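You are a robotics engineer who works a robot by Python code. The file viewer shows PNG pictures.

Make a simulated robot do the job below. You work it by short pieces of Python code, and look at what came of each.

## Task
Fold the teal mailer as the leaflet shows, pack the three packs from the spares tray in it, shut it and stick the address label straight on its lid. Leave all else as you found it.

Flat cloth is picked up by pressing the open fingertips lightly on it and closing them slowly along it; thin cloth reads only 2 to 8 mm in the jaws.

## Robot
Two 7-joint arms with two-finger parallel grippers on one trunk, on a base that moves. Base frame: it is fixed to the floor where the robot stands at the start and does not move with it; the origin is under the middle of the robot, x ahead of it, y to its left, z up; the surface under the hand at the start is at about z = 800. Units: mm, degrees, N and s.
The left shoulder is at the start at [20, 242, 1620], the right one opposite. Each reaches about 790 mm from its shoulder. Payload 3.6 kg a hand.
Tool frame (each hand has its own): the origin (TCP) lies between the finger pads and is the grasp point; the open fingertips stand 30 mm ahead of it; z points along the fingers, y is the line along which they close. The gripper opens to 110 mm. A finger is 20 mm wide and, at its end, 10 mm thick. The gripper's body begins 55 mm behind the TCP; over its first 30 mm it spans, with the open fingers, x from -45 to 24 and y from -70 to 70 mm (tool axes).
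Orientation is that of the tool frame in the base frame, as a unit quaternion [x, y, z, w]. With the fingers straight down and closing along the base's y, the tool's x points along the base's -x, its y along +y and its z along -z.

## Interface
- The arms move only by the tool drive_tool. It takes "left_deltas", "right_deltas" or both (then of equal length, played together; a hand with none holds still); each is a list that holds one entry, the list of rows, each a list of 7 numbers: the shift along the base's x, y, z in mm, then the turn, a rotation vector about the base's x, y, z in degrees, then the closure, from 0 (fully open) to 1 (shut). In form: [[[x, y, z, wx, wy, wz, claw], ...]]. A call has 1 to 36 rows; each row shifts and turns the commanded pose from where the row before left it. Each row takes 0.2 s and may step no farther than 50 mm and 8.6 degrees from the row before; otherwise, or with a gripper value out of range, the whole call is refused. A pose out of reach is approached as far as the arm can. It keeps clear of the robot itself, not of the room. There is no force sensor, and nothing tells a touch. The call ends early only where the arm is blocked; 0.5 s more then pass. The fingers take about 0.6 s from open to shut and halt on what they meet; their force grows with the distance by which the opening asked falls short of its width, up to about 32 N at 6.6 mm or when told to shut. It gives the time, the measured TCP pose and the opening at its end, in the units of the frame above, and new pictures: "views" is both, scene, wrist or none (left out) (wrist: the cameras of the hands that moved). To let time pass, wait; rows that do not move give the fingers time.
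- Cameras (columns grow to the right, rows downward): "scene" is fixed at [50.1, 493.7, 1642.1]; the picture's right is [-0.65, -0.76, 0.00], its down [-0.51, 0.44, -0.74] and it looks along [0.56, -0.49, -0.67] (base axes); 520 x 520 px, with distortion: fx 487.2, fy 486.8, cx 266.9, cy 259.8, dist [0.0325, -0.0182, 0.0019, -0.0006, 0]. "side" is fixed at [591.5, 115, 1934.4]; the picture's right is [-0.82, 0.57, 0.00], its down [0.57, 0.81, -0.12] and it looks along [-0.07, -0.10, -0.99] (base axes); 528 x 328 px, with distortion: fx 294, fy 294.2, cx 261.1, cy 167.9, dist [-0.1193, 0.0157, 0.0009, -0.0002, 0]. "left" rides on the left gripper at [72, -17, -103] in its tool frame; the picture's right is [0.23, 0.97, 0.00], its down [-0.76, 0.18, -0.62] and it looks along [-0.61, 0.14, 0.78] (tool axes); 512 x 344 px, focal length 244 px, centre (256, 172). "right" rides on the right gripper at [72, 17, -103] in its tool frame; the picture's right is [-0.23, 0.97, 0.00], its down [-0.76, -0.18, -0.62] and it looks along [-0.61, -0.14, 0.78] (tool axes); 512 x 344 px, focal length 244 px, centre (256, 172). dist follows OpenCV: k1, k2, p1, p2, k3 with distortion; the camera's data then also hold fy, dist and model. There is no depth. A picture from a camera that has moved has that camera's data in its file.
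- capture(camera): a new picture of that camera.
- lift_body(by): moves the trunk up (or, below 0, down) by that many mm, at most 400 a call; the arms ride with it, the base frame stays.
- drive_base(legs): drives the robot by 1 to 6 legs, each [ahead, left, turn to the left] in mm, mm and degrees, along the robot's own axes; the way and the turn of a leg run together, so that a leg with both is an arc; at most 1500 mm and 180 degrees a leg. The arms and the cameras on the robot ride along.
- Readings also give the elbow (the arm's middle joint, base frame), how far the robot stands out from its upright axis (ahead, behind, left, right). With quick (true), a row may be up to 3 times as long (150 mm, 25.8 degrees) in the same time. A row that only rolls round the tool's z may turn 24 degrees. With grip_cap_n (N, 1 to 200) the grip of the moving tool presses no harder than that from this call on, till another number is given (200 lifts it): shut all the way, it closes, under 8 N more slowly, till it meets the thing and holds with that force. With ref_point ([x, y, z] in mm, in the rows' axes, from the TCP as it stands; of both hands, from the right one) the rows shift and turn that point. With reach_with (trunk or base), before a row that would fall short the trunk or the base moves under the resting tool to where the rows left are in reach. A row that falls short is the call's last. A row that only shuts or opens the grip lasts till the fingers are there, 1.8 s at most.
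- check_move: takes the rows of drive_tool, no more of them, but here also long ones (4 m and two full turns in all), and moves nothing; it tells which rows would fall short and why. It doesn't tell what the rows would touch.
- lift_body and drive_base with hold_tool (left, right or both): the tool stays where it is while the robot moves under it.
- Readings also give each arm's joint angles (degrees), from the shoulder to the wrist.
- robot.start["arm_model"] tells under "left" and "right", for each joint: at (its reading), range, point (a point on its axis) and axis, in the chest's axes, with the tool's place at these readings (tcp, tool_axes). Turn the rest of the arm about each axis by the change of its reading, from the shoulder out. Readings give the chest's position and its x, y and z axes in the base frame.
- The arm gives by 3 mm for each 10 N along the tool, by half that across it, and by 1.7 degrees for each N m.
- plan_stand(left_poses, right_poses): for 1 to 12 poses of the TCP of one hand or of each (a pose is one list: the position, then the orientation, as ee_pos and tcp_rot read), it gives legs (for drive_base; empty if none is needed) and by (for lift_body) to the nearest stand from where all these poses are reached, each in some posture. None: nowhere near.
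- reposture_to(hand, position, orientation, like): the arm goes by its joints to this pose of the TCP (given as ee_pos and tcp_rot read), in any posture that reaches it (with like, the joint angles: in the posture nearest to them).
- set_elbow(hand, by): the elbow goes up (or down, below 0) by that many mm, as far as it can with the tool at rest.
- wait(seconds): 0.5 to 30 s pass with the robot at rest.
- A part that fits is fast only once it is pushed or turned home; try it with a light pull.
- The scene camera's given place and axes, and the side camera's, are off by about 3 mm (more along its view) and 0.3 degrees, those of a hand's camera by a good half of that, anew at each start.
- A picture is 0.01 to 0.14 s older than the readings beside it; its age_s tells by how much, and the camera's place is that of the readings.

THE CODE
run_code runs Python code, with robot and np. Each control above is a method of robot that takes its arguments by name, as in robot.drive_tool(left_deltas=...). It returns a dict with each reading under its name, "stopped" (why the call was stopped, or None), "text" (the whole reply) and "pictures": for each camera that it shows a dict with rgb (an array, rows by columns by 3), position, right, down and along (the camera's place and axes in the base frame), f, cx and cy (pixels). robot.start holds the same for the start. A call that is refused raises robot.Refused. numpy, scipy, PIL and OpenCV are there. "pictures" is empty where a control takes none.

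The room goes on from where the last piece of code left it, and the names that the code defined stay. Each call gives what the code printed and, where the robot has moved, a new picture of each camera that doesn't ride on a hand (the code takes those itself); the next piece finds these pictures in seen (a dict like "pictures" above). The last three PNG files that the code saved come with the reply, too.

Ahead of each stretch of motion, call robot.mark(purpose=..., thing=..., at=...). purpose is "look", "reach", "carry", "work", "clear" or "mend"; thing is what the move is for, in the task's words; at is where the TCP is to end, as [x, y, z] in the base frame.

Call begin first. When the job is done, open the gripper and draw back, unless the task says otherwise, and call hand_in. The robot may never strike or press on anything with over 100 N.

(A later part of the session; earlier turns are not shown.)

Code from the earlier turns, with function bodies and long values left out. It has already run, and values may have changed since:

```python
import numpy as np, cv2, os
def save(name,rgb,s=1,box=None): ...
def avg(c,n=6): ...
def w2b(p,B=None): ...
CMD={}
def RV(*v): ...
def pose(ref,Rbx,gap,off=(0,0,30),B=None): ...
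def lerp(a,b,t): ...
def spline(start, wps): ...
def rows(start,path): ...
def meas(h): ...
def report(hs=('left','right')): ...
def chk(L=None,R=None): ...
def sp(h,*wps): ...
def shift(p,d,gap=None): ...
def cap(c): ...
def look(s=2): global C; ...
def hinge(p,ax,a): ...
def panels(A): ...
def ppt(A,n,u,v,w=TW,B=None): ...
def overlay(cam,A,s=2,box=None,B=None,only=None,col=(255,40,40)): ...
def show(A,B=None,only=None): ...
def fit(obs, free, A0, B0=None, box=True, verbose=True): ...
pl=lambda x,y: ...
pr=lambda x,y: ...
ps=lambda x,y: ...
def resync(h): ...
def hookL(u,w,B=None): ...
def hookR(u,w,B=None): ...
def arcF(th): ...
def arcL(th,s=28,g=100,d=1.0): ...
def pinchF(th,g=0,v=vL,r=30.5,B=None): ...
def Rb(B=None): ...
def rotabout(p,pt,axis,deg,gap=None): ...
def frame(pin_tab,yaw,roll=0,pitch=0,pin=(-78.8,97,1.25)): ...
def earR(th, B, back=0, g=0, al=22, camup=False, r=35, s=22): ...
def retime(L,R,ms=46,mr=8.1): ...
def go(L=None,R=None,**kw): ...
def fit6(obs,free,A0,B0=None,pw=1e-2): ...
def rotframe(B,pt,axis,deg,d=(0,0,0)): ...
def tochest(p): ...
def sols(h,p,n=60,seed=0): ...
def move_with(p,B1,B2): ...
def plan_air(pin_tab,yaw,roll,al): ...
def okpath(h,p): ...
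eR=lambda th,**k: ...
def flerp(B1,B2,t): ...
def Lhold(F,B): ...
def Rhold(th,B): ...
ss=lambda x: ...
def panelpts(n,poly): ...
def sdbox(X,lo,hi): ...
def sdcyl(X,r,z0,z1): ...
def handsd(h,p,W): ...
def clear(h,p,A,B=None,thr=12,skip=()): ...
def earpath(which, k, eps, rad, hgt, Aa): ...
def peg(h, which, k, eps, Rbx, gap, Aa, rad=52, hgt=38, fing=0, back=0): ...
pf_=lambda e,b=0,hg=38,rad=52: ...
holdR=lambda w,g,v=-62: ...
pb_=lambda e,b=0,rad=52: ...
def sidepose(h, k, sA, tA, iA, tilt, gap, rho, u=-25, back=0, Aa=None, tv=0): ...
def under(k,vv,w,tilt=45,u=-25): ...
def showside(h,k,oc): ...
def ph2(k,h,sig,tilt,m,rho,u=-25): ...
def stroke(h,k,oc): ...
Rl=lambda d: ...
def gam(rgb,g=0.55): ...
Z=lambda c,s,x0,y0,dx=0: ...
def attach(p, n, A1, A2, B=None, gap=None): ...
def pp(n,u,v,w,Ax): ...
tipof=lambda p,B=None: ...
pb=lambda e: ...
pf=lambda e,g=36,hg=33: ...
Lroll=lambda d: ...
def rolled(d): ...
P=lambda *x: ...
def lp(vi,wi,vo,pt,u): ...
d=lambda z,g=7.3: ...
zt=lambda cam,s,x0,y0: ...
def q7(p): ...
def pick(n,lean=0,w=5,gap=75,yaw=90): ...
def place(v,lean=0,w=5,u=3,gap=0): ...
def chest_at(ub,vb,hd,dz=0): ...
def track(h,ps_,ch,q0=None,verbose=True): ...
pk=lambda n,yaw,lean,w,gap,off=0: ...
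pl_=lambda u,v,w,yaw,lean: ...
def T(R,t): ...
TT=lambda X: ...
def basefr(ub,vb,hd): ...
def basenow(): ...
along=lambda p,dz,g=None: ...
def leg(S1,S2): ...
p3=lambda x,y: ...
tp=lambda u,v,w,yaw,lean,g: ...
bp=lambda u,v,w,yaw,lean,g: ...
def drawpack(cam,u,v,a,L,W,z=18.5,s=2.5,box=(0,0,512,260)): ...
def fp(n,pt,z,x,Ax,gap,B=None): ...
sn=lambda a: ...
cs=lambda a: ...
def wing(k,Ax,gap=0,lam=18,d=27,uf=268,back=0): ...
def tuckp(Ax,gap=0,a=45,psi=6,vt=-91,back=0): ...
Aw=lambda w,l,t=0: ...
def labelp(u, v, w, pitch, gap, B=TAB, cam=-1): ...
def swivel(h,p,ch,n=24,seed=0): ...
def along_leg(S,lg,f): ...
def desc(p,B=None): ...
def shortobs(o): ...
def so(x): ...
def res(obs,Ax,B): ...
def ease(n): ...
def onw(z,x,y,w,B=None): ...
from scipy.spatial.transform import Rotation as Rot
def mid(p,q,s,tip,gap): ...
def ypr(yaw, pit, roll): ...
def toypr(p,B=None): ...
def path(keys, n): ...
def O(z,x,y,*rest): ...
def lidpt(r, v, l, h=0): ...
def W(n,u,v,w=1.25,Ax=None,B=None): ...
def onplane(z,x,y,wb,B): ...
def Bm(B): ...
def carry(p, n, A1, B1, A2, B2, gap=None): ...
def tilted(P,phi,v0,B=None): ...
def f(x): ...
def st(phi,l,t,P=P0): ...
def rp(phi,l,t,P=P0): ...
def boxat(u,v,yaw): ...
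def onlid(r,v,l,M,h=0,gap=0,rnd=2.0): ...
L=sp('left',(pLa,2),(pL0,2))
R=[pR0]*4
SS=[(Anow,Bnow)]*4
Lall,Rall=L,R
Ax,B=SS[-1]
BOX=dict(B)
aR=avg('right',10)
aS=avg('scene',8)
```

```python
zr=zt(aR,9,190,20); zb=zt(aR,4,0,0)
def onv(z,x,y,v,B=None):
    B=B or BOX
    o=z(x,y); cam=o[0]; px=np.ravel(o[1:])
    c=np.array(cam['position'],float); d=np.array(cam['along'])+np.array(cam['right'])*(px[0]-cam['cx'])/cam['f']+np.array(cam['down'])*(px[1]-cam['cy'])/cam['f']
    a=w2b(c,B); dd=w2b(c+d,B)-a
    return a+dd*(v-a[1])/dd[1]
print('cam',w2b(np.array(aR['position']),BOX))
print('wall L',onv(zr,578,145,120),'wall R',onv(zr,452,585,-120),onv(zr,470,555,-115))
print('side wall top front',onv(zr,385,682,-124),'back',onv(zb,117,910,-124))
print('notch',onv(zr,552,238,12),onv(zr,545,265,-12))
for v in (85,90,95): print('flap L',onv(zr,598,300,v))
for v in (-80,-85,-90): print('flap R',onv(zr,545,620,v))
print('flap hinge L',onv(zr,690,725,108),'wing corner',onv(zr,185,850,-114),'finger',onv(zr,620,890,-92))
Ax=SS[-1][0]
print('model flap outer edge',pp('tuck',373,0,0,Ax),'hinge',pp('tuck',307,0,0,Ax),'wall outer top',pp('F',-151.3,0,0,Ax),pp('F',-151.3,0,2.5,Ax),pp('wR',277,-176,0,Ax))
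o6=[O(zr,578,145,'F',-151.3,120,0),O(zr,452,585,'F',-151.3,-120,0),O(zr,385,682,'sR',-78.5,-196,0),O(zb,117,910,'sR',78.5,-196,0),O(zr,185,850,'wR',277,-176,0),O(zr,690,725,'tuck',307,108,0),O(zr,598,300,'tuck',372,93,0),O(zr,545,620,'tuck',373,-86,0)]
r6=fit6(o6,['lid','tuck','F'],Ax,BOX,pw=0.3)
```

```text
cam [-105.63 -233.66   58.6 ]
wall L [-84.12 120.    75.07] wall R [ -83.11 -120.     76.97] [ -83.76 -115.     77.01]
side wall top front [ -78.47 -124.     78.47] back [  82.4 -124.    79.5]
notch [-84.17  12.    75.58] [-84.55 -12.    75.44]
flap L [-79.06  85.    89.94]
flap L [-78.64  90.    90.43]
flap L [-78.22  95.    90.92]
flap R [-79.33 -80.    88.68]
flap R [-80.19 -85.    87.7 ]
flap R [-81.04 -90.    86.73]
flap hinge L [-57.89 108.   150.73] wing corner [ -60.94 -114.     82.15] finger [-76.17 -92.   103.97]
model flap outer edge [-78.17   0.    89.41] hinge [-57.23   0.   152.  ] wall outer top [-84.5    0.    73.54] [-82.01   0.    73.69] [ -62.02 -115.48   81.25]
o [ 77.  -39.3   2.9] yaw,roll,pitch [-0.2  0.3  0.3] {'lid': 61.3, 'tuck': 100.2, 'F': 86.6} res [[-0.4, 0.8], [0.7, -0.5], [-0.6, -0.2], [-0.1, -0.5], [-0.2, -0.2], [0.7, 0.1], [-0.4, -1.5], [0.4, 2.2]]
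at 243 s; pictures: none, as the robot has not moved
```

```python
A2,B2=SS[-1]; pR1=Rall[-1]; pL1=Lall[-1]
def both(l,t):
    Ax=Aw(88,l,t); return carry(pL1,'lid',A2,B2,Ax,B2),carry(pR1,'tuck',A2,B2,Ax,B2),Ax
Q=[both(61,103),both(62.5,104),both(63.8,104)]
L=[q[0] for q in Q]; R=[q[1] for q in Q]
robot.mark(purpose="work",thing="tuck the flap inside the mailer's front wall",at=[float(x) for x in R[-1][0]])
go(L,R)
aR=avg('right',10)
save('a.png',gam(aR['rgb'],0.5),9,(190,20,300,160))
```

```text
left tip [ 27.6  -9.1 113.4] err [-3.2  0.9  5.7] rot [-0.1  0.   0.1] gap 0.0 / 0.0 q [  94.   10. -106.   84.   75.  -56.   62.] elb [-220.  291.  381.]
right tip [-71.6 -92.3  98.7] err [-0.9 -1.  -1.1] rot [0.1 0.4 0. ] gap 1.7 / 0.0 q [ 34.  46. -47.  83. -54.  68.  71.] elb [-310. -444.  208.]
at 244 s; pictures: scene, side, a.png
```

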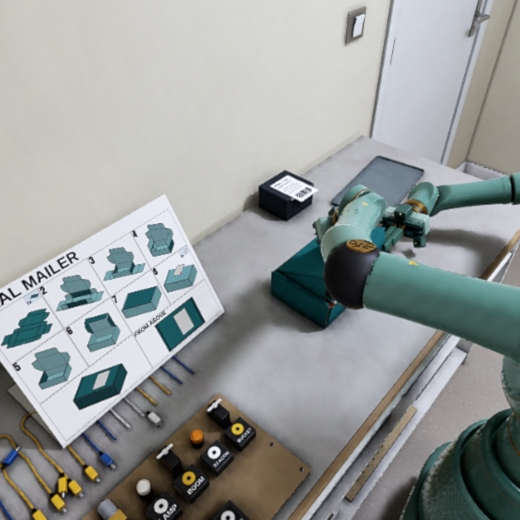

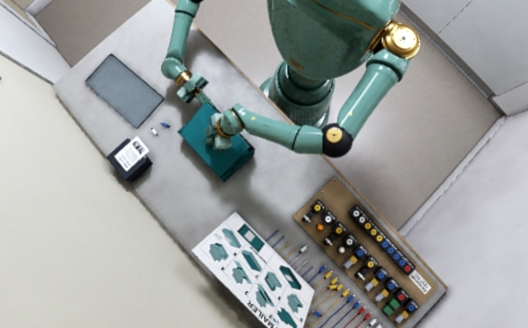

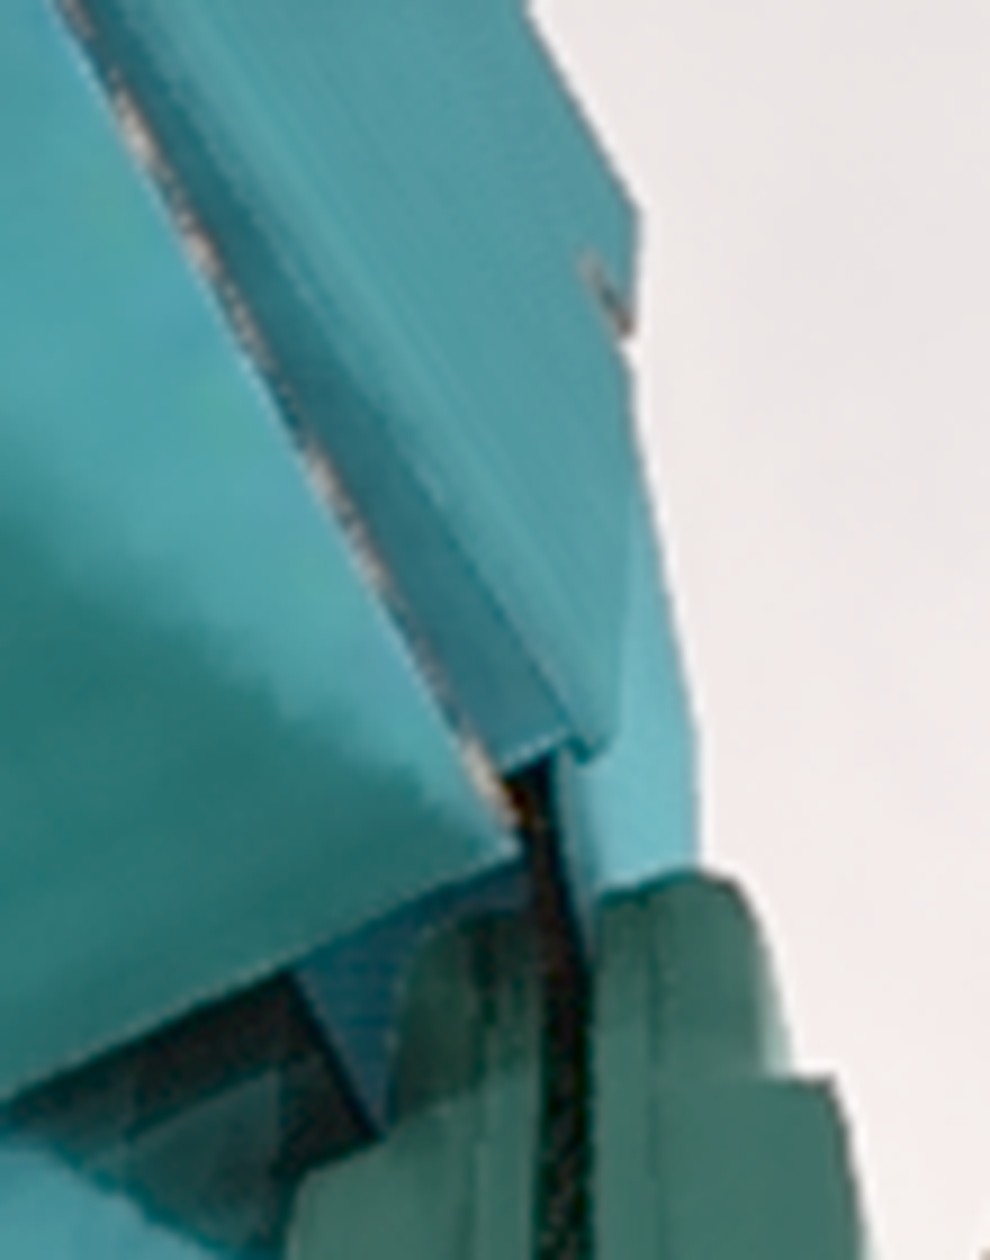

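```python
zr=zt(aR,9,190,20)
print('wall L',onv(zr,640,212,120),'wall R',onv(zr,590,762,-120),'side top',onv(zr,528,850,-124),'flap side',onv(zr,555,760,-104),'hingeL',onv(zr,697,740,108))
Q=[both(65.5,104),both(67.2,103.5)]
L=[q[0] for q in Q]; R=[q[1] for q in Q]
go(L,R)
aR=avg('right',10); aS=avg('scene',8)
save('a.png',gam(aR['rgb'],0.5),6,(160,20,320,200)); save('c.png',gam(aS['rgb'],0.55),10,(262,245,372,335))
```

```text
wall L [-87.01 120.    75.99] wall R [ -84.48 -120.     78.03] side top [ -80.29 -124.     79.67] flap side [ -80.11 -104.     81.46] hingeL [-64.68 108.   144.96]
left tip [ 25.5  -7.3 110.4] err [-3.5  2.6  5.7] rot [ 0.  -0.1  0.3] gap 0.0 / 0.0 q [  92.   11. -107.   86.   67.  -56.   68.] elb [-218.  295.  377.]
right tip [-74.  -92.1  92. ] err [-1.7 -0.8  0.9] rot [ 0.2  0.5 -0.2] gap 1.7 / 0.0 q [ 33.  45. -47.  82. -54.  67.  67.] elb [-315. -444.  204.]
at 245 s; pictures: scene, side, a.png, c.png
```

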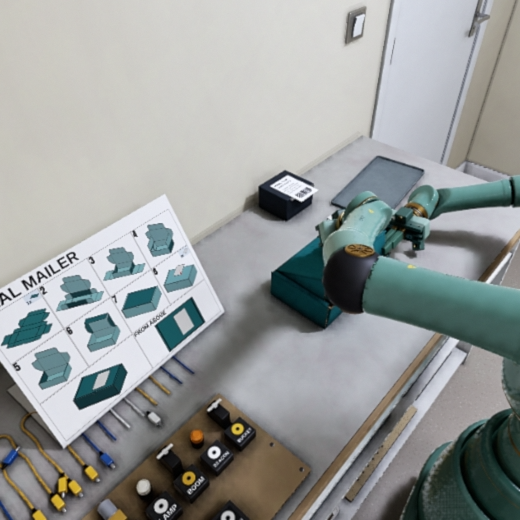

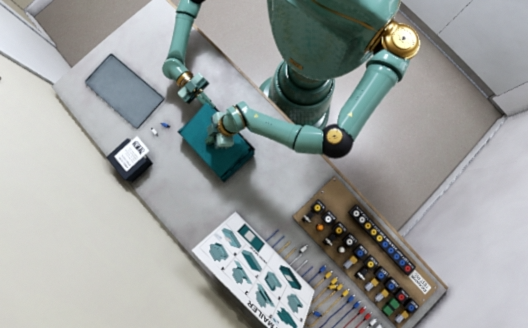

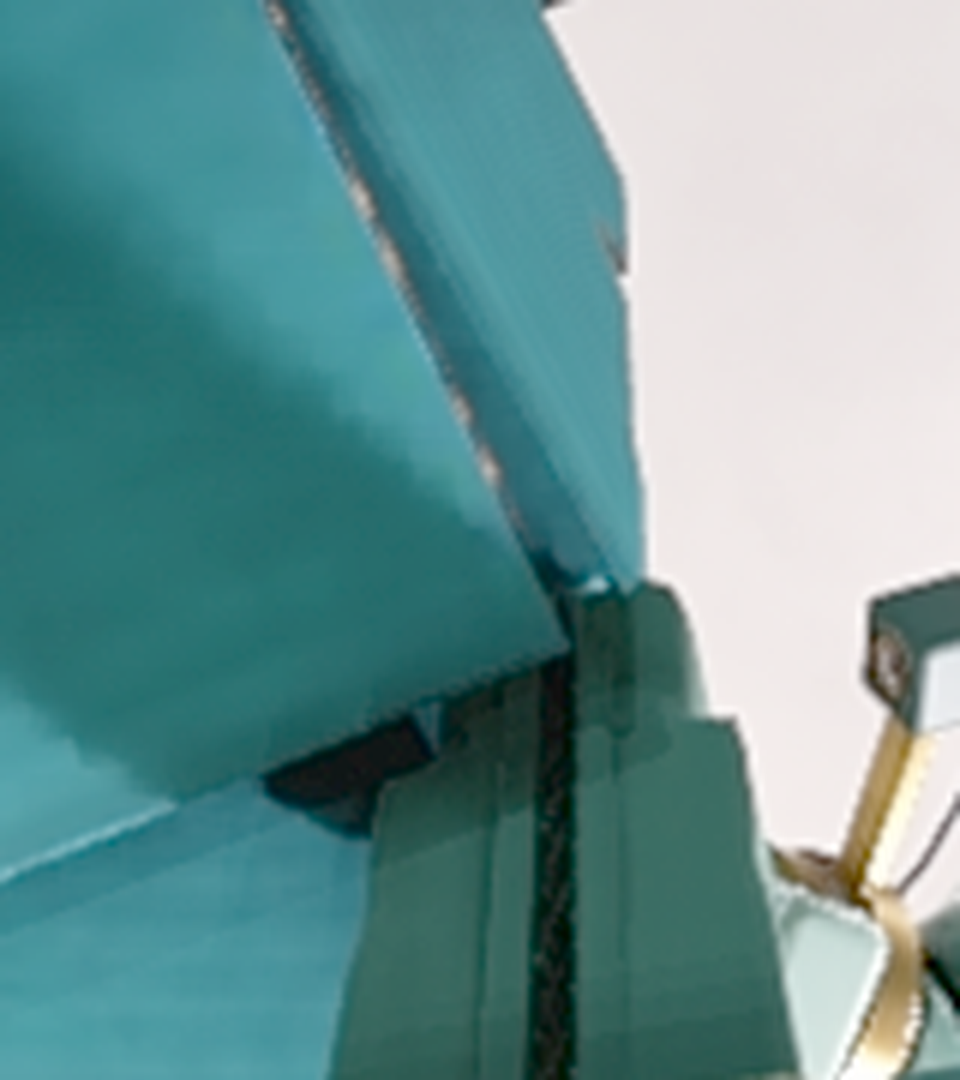

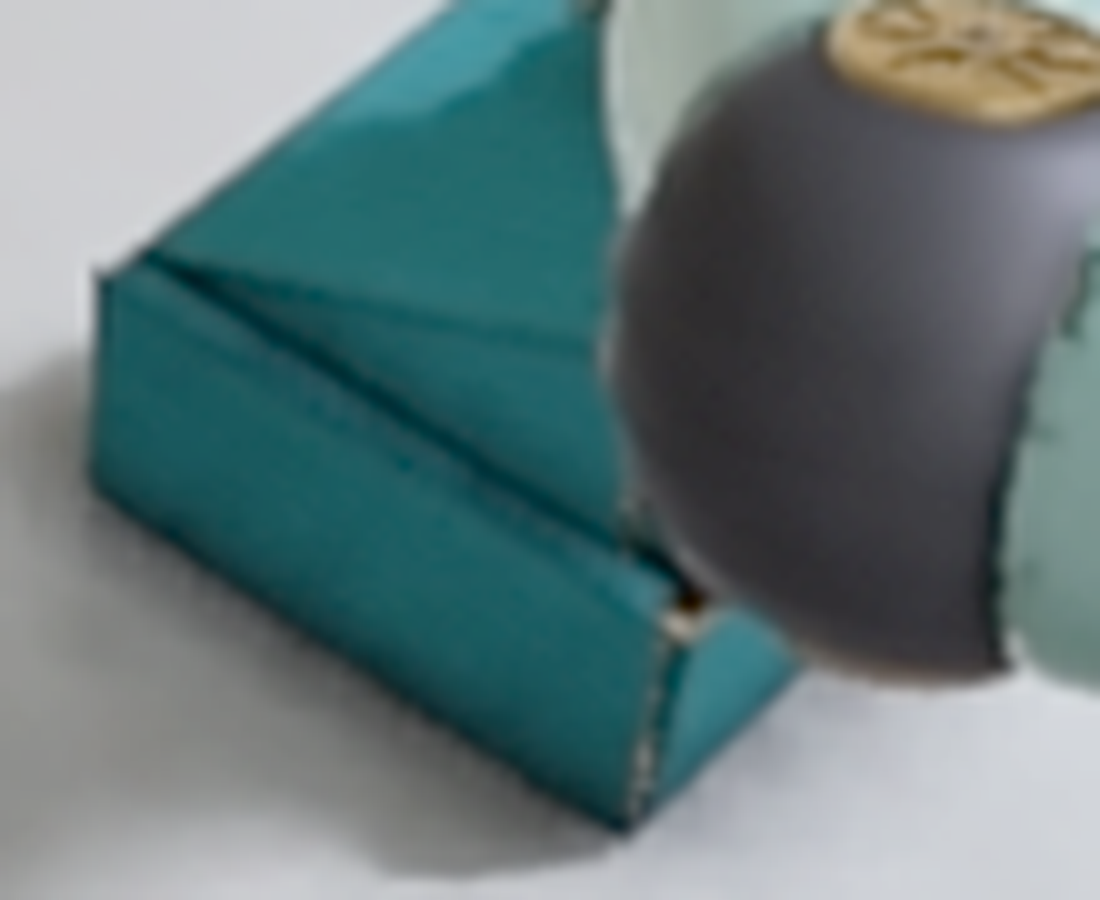

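```python
_,q1,_=both(67.2,101.5)
q2=shift(q1,[-2.0,0,1.0],8)
q3=shift(along(q2,-14,8),[-0.5,0,0.5]); q4=shift(along(q2,-36,10),[-1,0,1.5]); q5=shift(along(q2,-52,12),[-1,0,3])
R=[q1,q2,q2,q3,q4,q5]
chk(None,R)
robot.mark(purpose="clear",thing="the mailer lid's tuck flap",at=[float(x) for x in R[-1][0]])
go(None,R)
report(('left',))
look(); A1=Aw(88,67.5,101); show(A1,BOX)
```

```text
right 6 max step 22.1 2.0
every row is in reach
right tip [ -74.4 -145.1   99. ] err [ 1.4 -2.  -1.1] rot [-0.1 -0.  -0.2] gap 12.1 / 12.0 q [ 30.  50. -43.  81. -54.  75.  64.] elb [-325. -467.  221.]
left tip [ 24.8  -7.8 109.9] err [-4.   2.2  5.3] rot [-0.2  0.2  0.1] gap 0.0 / 0.0 q [  92.   11. -107.   86.   67.  -56.   68.] elb [-218.  295.  377.]
at 247 s; pictures: scene, side, a.png, b.png, c.png
```

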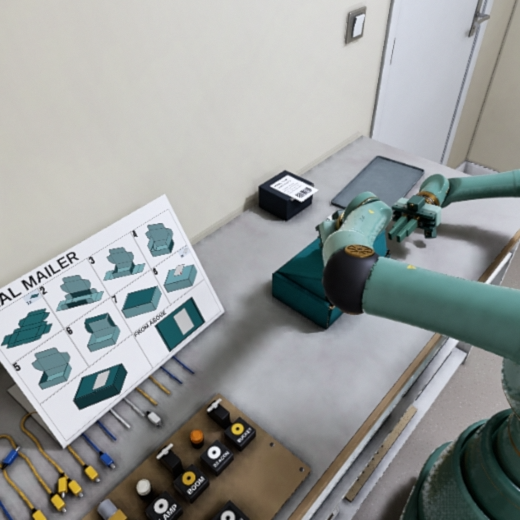

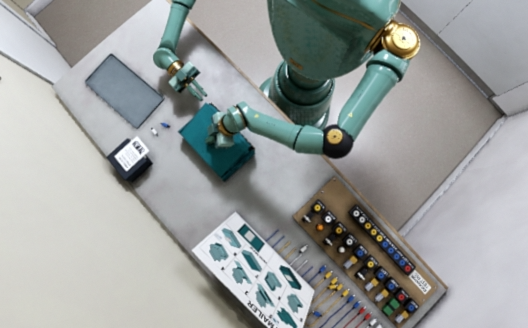

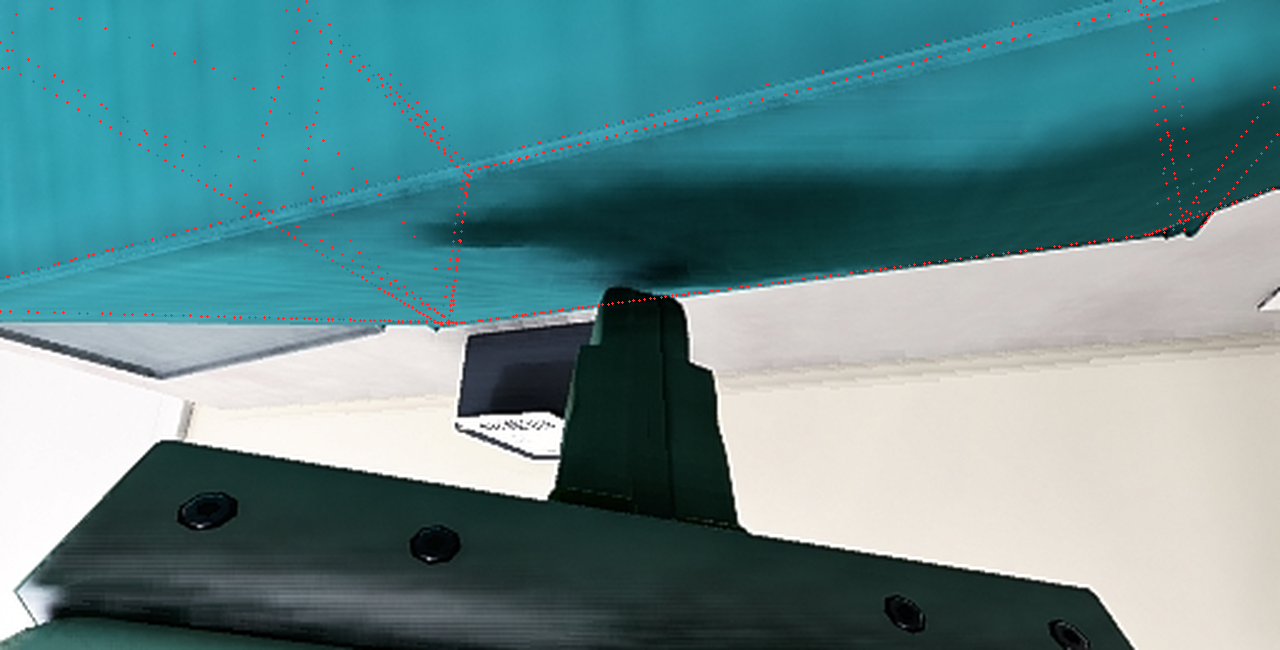

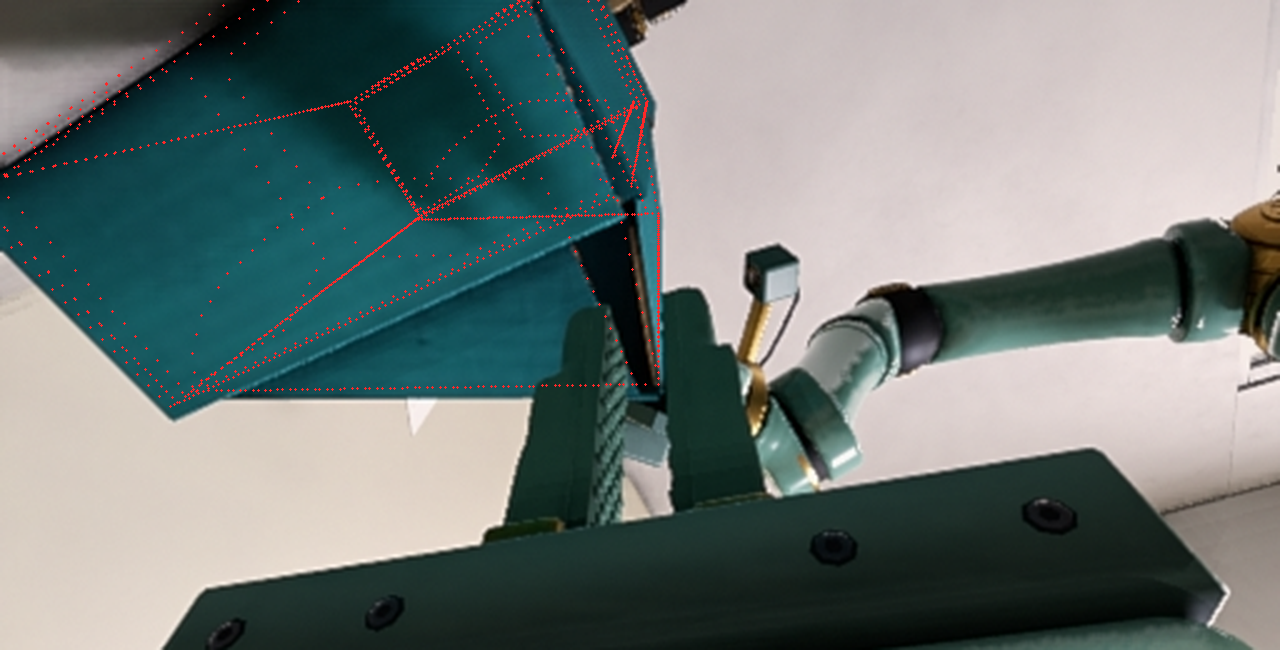

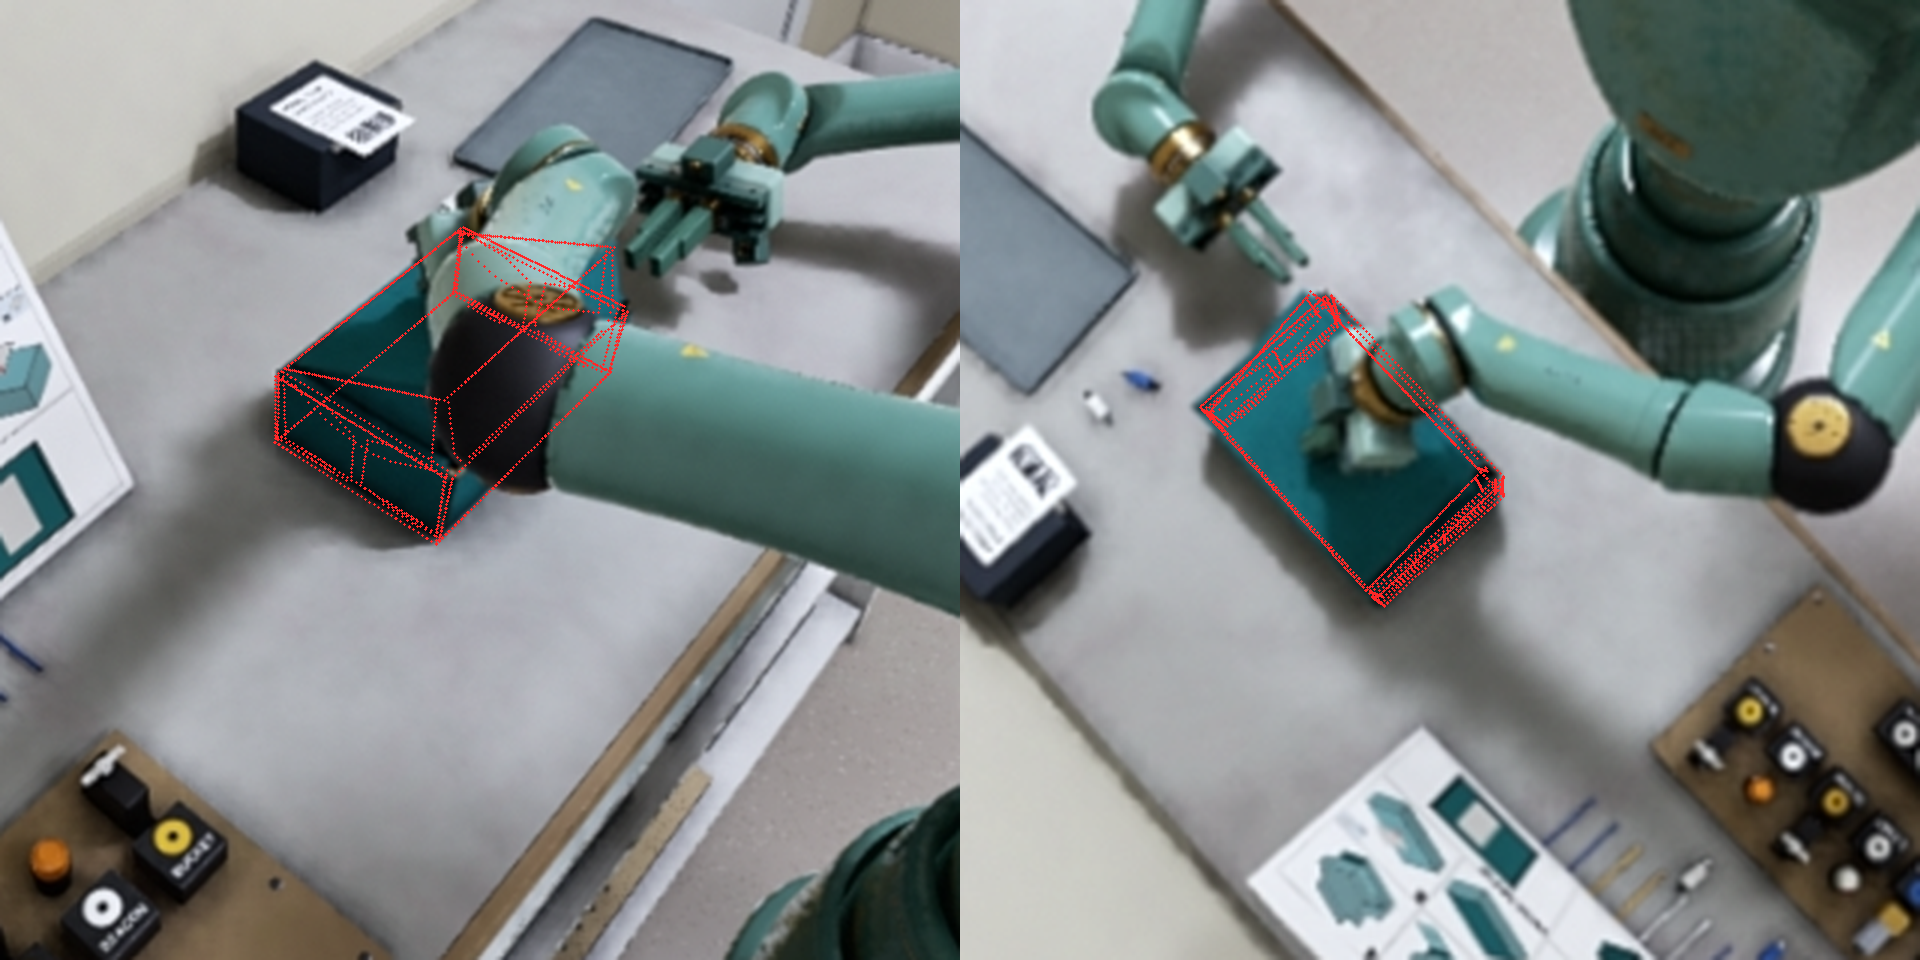

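```python
pL2=[x.copy() if hasattr(x,'copy') else x for x in CMD['left']]
Mb=Rb(BOX).T@pL2[1]
cpt=tipof(pL2)+8*Mb[:,0]-8*Mb[:,1]
hinge=np.array([78.8,0,73.7])
def press(l):
    c=hinge+Rot.from_euler('y',-(l-67.2),degrees=True).apply(cpt-hinge)
    return shift(pL2,c-cpt)
print(cpt,tipof(press(86)))
L=[press(l) for l in (70,74,78,82,85,86)]
robot.mark(purpose="work",thing="press the mailer's lid shut",at=[float(x) for x in L[-1][0]])
go(L,None)
look(); A1=Aw(88,85,93); show(A1,BOX)
```

```text
[ 19.47 -12.94  99.18] [ 23.8 -10.   84.2]
left tip [20.  -9.8 91. ] err [-4.   0.1  6.8] rot [ 0.  -0.1  0.2] gap 0.0 / 0.0 q [  90.   10. -107.   86.   64.  -56.   69.] elb [-225.  293.  361.]
Traceback (most recent call last):
  File "code167", line 13, in <module>
    look(); A1=Aw(88,85,93); show(A1,BOX)
                             ~~~~^^^^^^^^
  File "code16", line 44, in show
    Image.fromarray(overlay(C['left'],A,2.5,(0,0,512,260),B,only)).save('a.png');Image.fromarray(overlay(C['right'],A,2.5,(0,0,512,260),B,only)).save('b.png')
                    ~~~~~~~^^^^^^^^^^^^^^^^^^^^^^^^^^^^^^^^^^^^^^
  File "code16", line 34, in overlay
    for n,(M,poly) in panels(A).items():
                      ~~~~~~^^^
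  File "code16", line 14, in panels
    M=hinge([s*HB,0,TW],[0,-s,0],g(n))
TypeError: 'numpy.ndarray' object is not callable
at 248 s; pictures: scene, side, a.png, b.png, c.png
```

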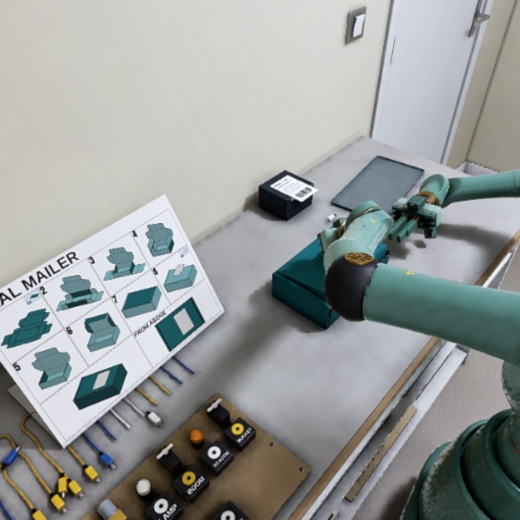

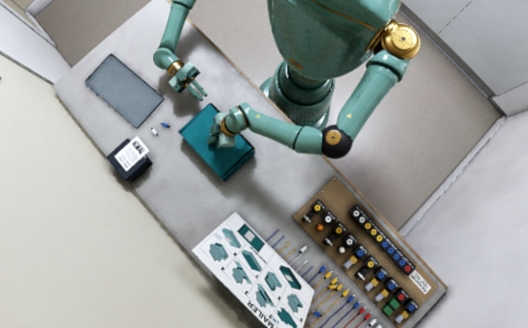

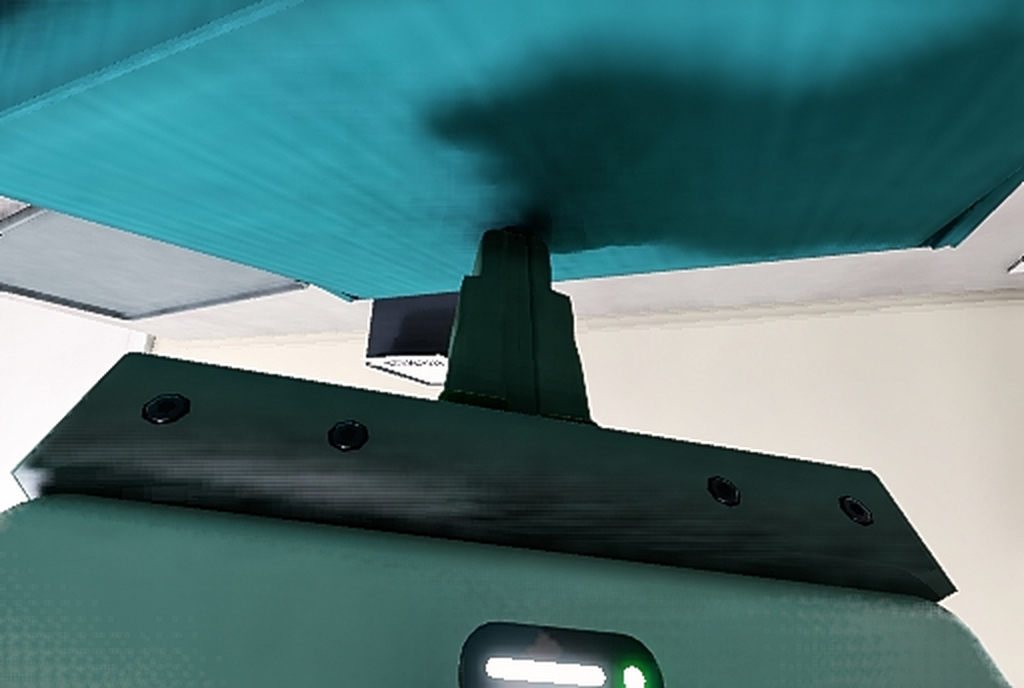

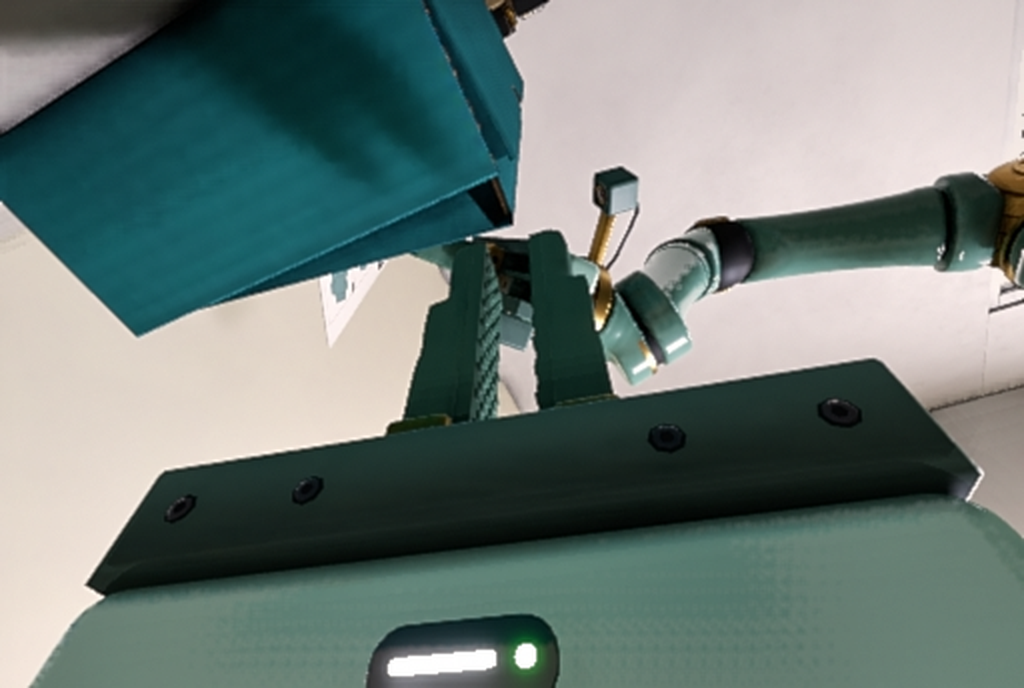

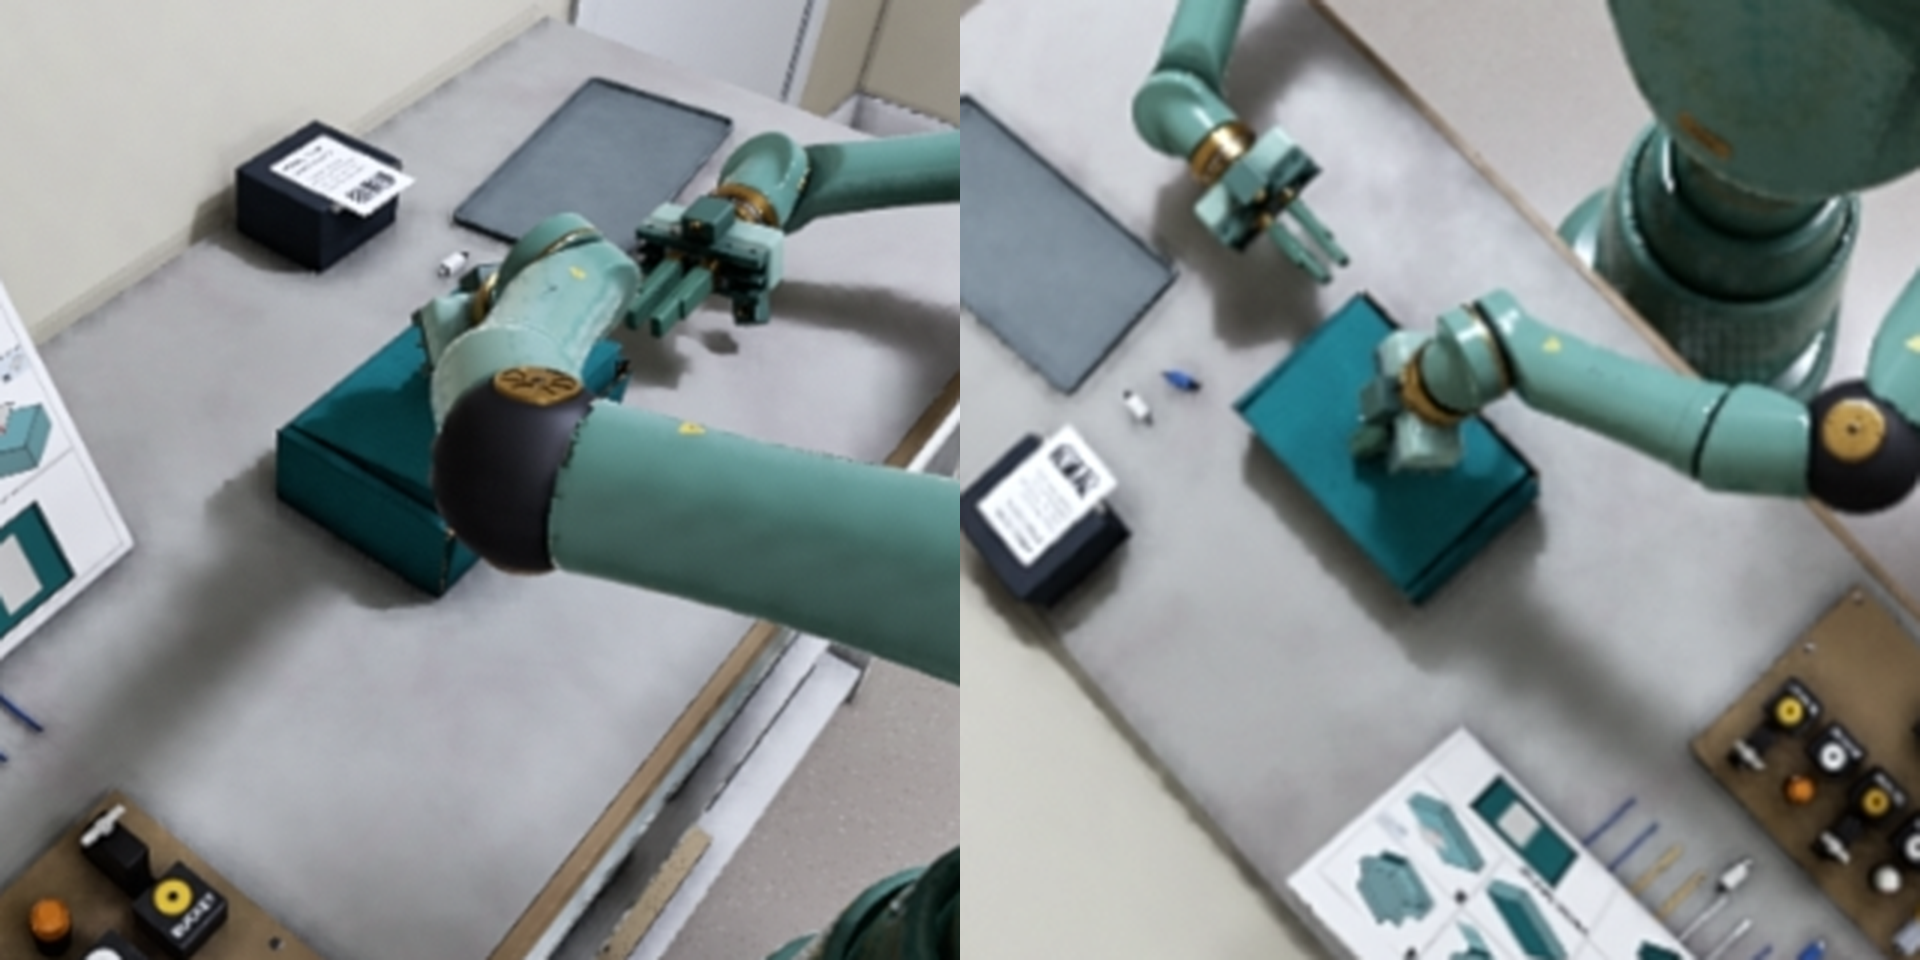

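```python
HP=np.array([78.8,0,73.7])
def hinge(p,ax,deg):
    p=np.array(p,float); M=np.eye(4); Rm=Rot.from_rotvec(np.radians(deg)*np.array(ax,float)).as_matrix(); M[:3,:3]=Rm; M[:3,3]=p-Rm@p; return M
def press(l):
    c=HP+Rot.from_euler('y',-(l-67.2),degrees=True).apply(cpt-HP)
    return shift(pL2,c-cpt)
print(pp('tuck',373,0,0,Aw(88,60,101.5)),pp('wR',277,-176,0,Aw(88,60,101.5)),'expected -78.17 89.41 / -62.02 -115.48 81.25')
aR=avg('right',10); aS=avg('scene',8); aL=avg('left',4)
save('a.png',gam(aR['rgb'],0.5),5,(50,0,290,190)); save('b.png',gam(aS['rgb'],0.55),10,(262,235,392,335))
```

```text
[-78.17   0.    89.41] [ -62.02 -115.48   81.25] expected -78.17 89.41 / -62.02 -115.48 81.25
at 248 s; pictures: a.png, b.png
```

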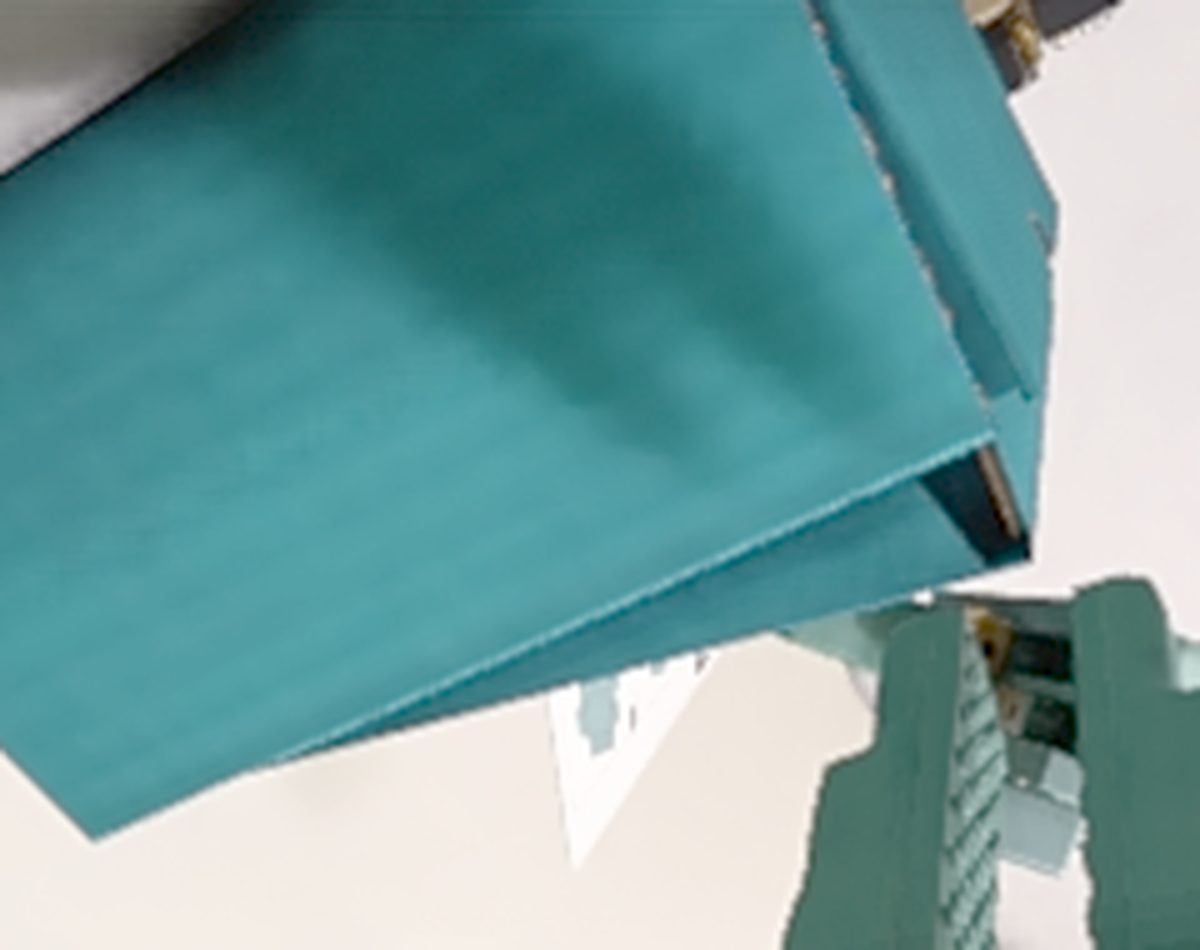

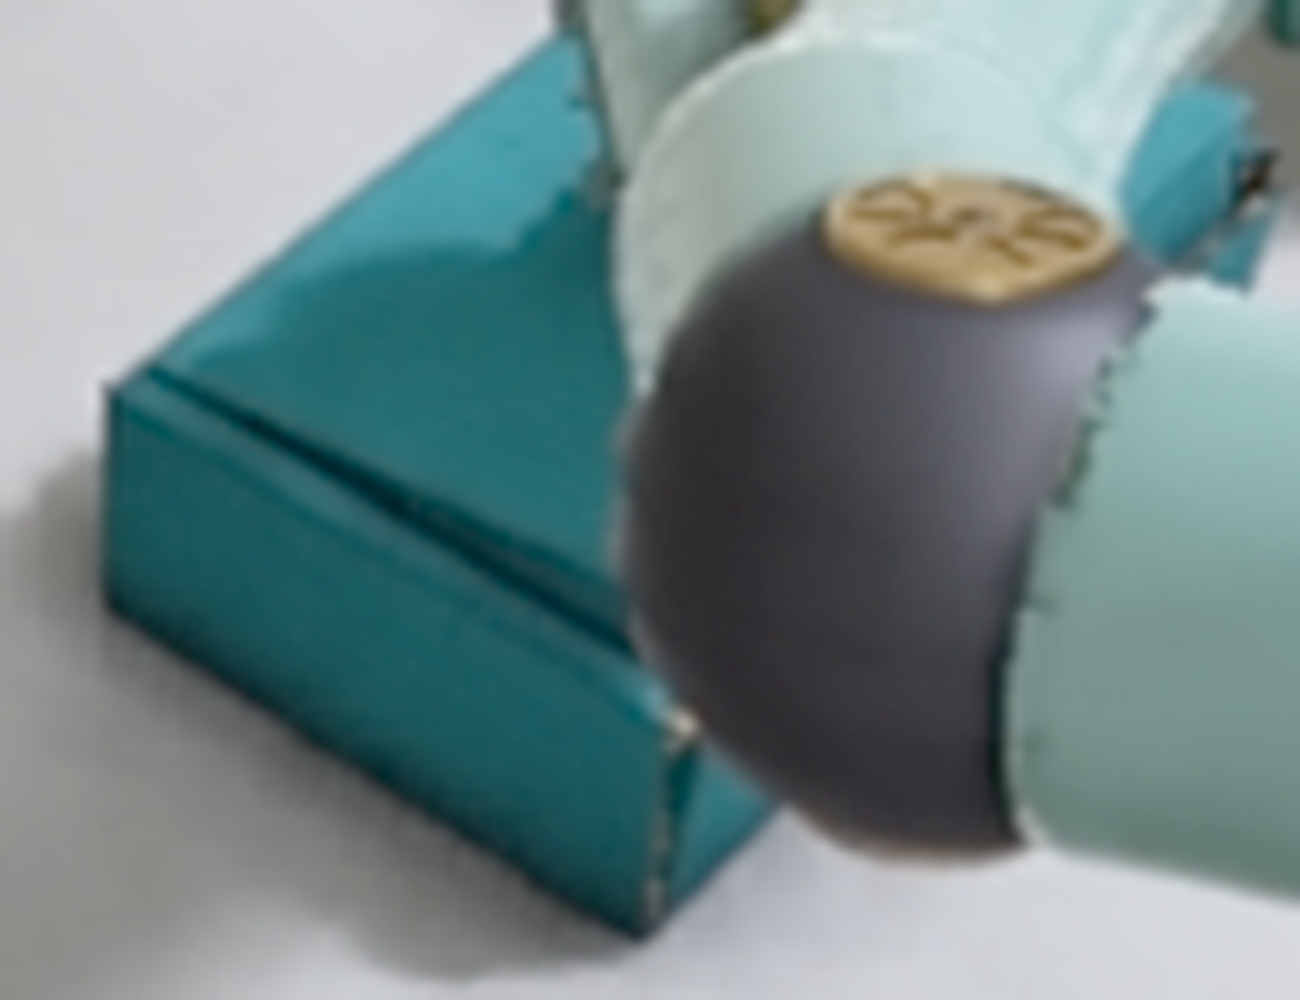

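```python
def lidgap(z,wall,lidc,back=None):
    a=onv(z,*wall,-124); b=onv(z,*lidc,-113)
    print('wall top',a,'lid corner',b,'gap',b[2]-a[2],'lid',90-np.degrees(np.arcsin((b[2]-a[2])/156)))
    if back: print('back',onv(z,*back,-124))
zr=zt(aR,5,50,0)
lidgap(zr,(995,437),(1030,560),(95,840))
print(onv(zr,1030,398,-120),onv(zr,1058,205,120))
```

```text
wall top [ -79.03 -124.     79.09] lid corner [ -74.62 -113.     99.19] gap 20.103621435746774 lid 82.59573767804417
back [  79.77 -124.     77.52]
[ -84.7  -120.     77.28] [-87.39 120.    76.17]
at 248 s; pictures: none, as the robot has not moved
```

```python
go([press(88),press(90)],None)
aR=avg('right',10)
save('a.png',gam(aR['rgb'],0.5),5,(50,0,290,190))
```

```text
left tip [20.4 -9.  85.7] err [-3.3  1.   6. ] rot [ 0.  -0.1  0.2] gap 0.0 / 0.0 q [  89.   10. -107.   86.   63.  -55.   69.] elb [-223.  296.  357.]
at 249 s; pictures: scene, side, a.png
```

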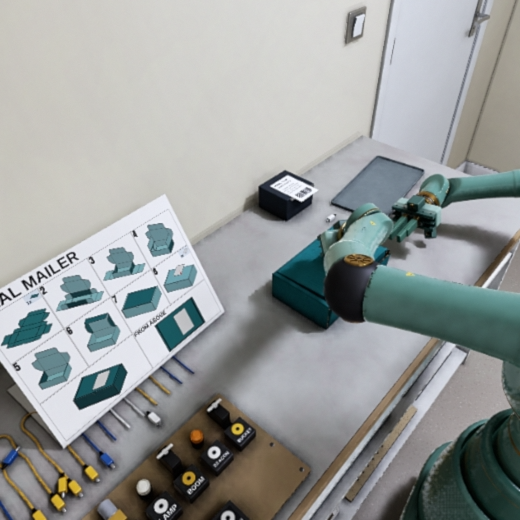

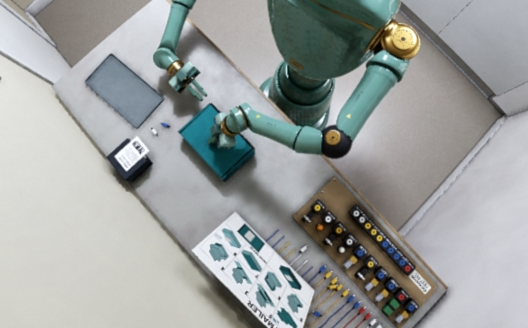

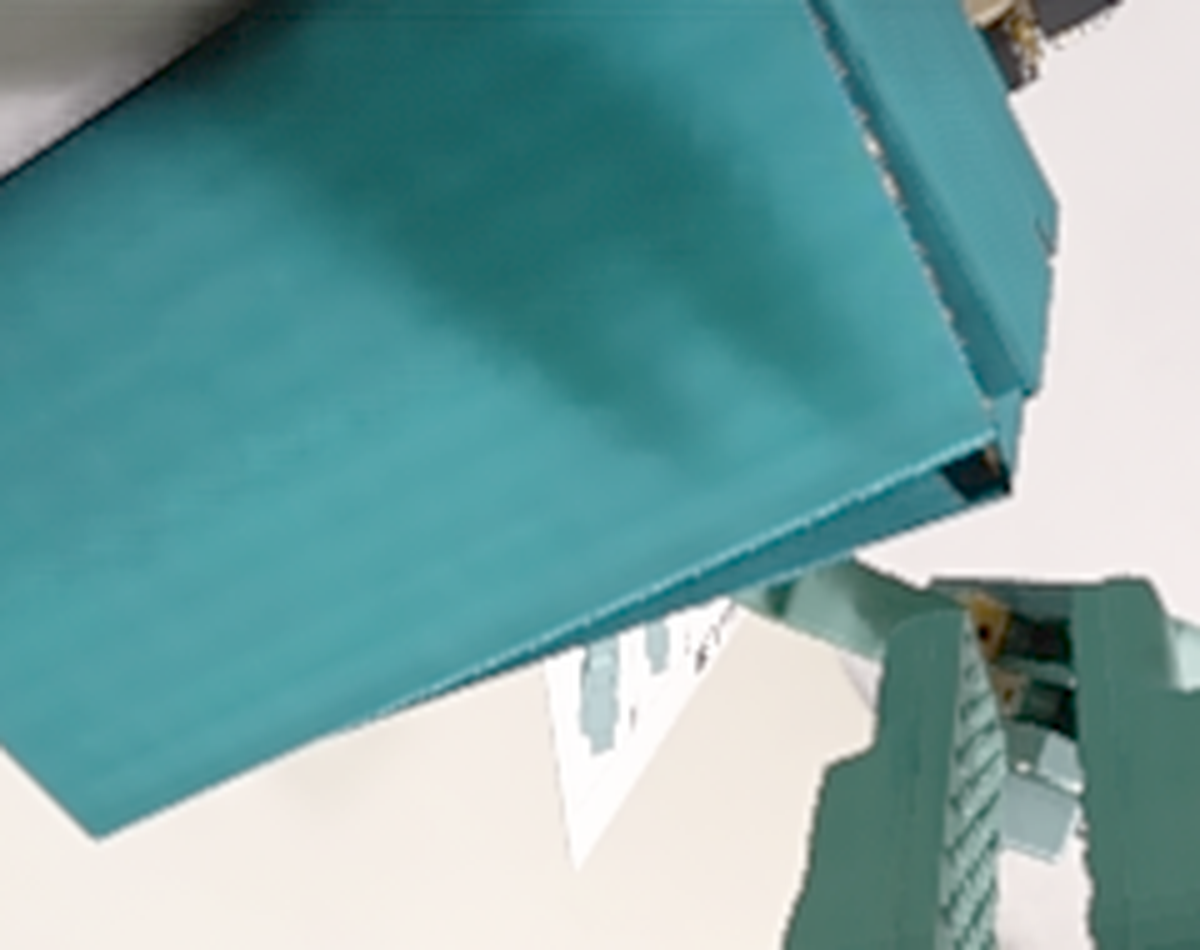

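```python
zr=zt(aR,5,50,0); lidgap(zr,(998,435),(1012,493))
go([press(91.5),press(93)],None)
aR=avg('right',10)
save('a.png',gam(aR['rgb'],0.5),5,(50,0,290,190))
```

```text
wall top [ -79.15 -124.     78.99] lid corner [ -75.95 -113.     89.27] gap 10.27685048492664 lid 86.2227763581571
left tip [20.4 -9.  85.6] err [-3.5  1.   9.1] rot [-0.1 -0.3  0.2] gap 0.0 / 0.0 q [  89.   10. -107.   86.   62.  -55.   69.] elb [-222.  297.  355.]
at 249 s; pictures: scene, side, a.png
```

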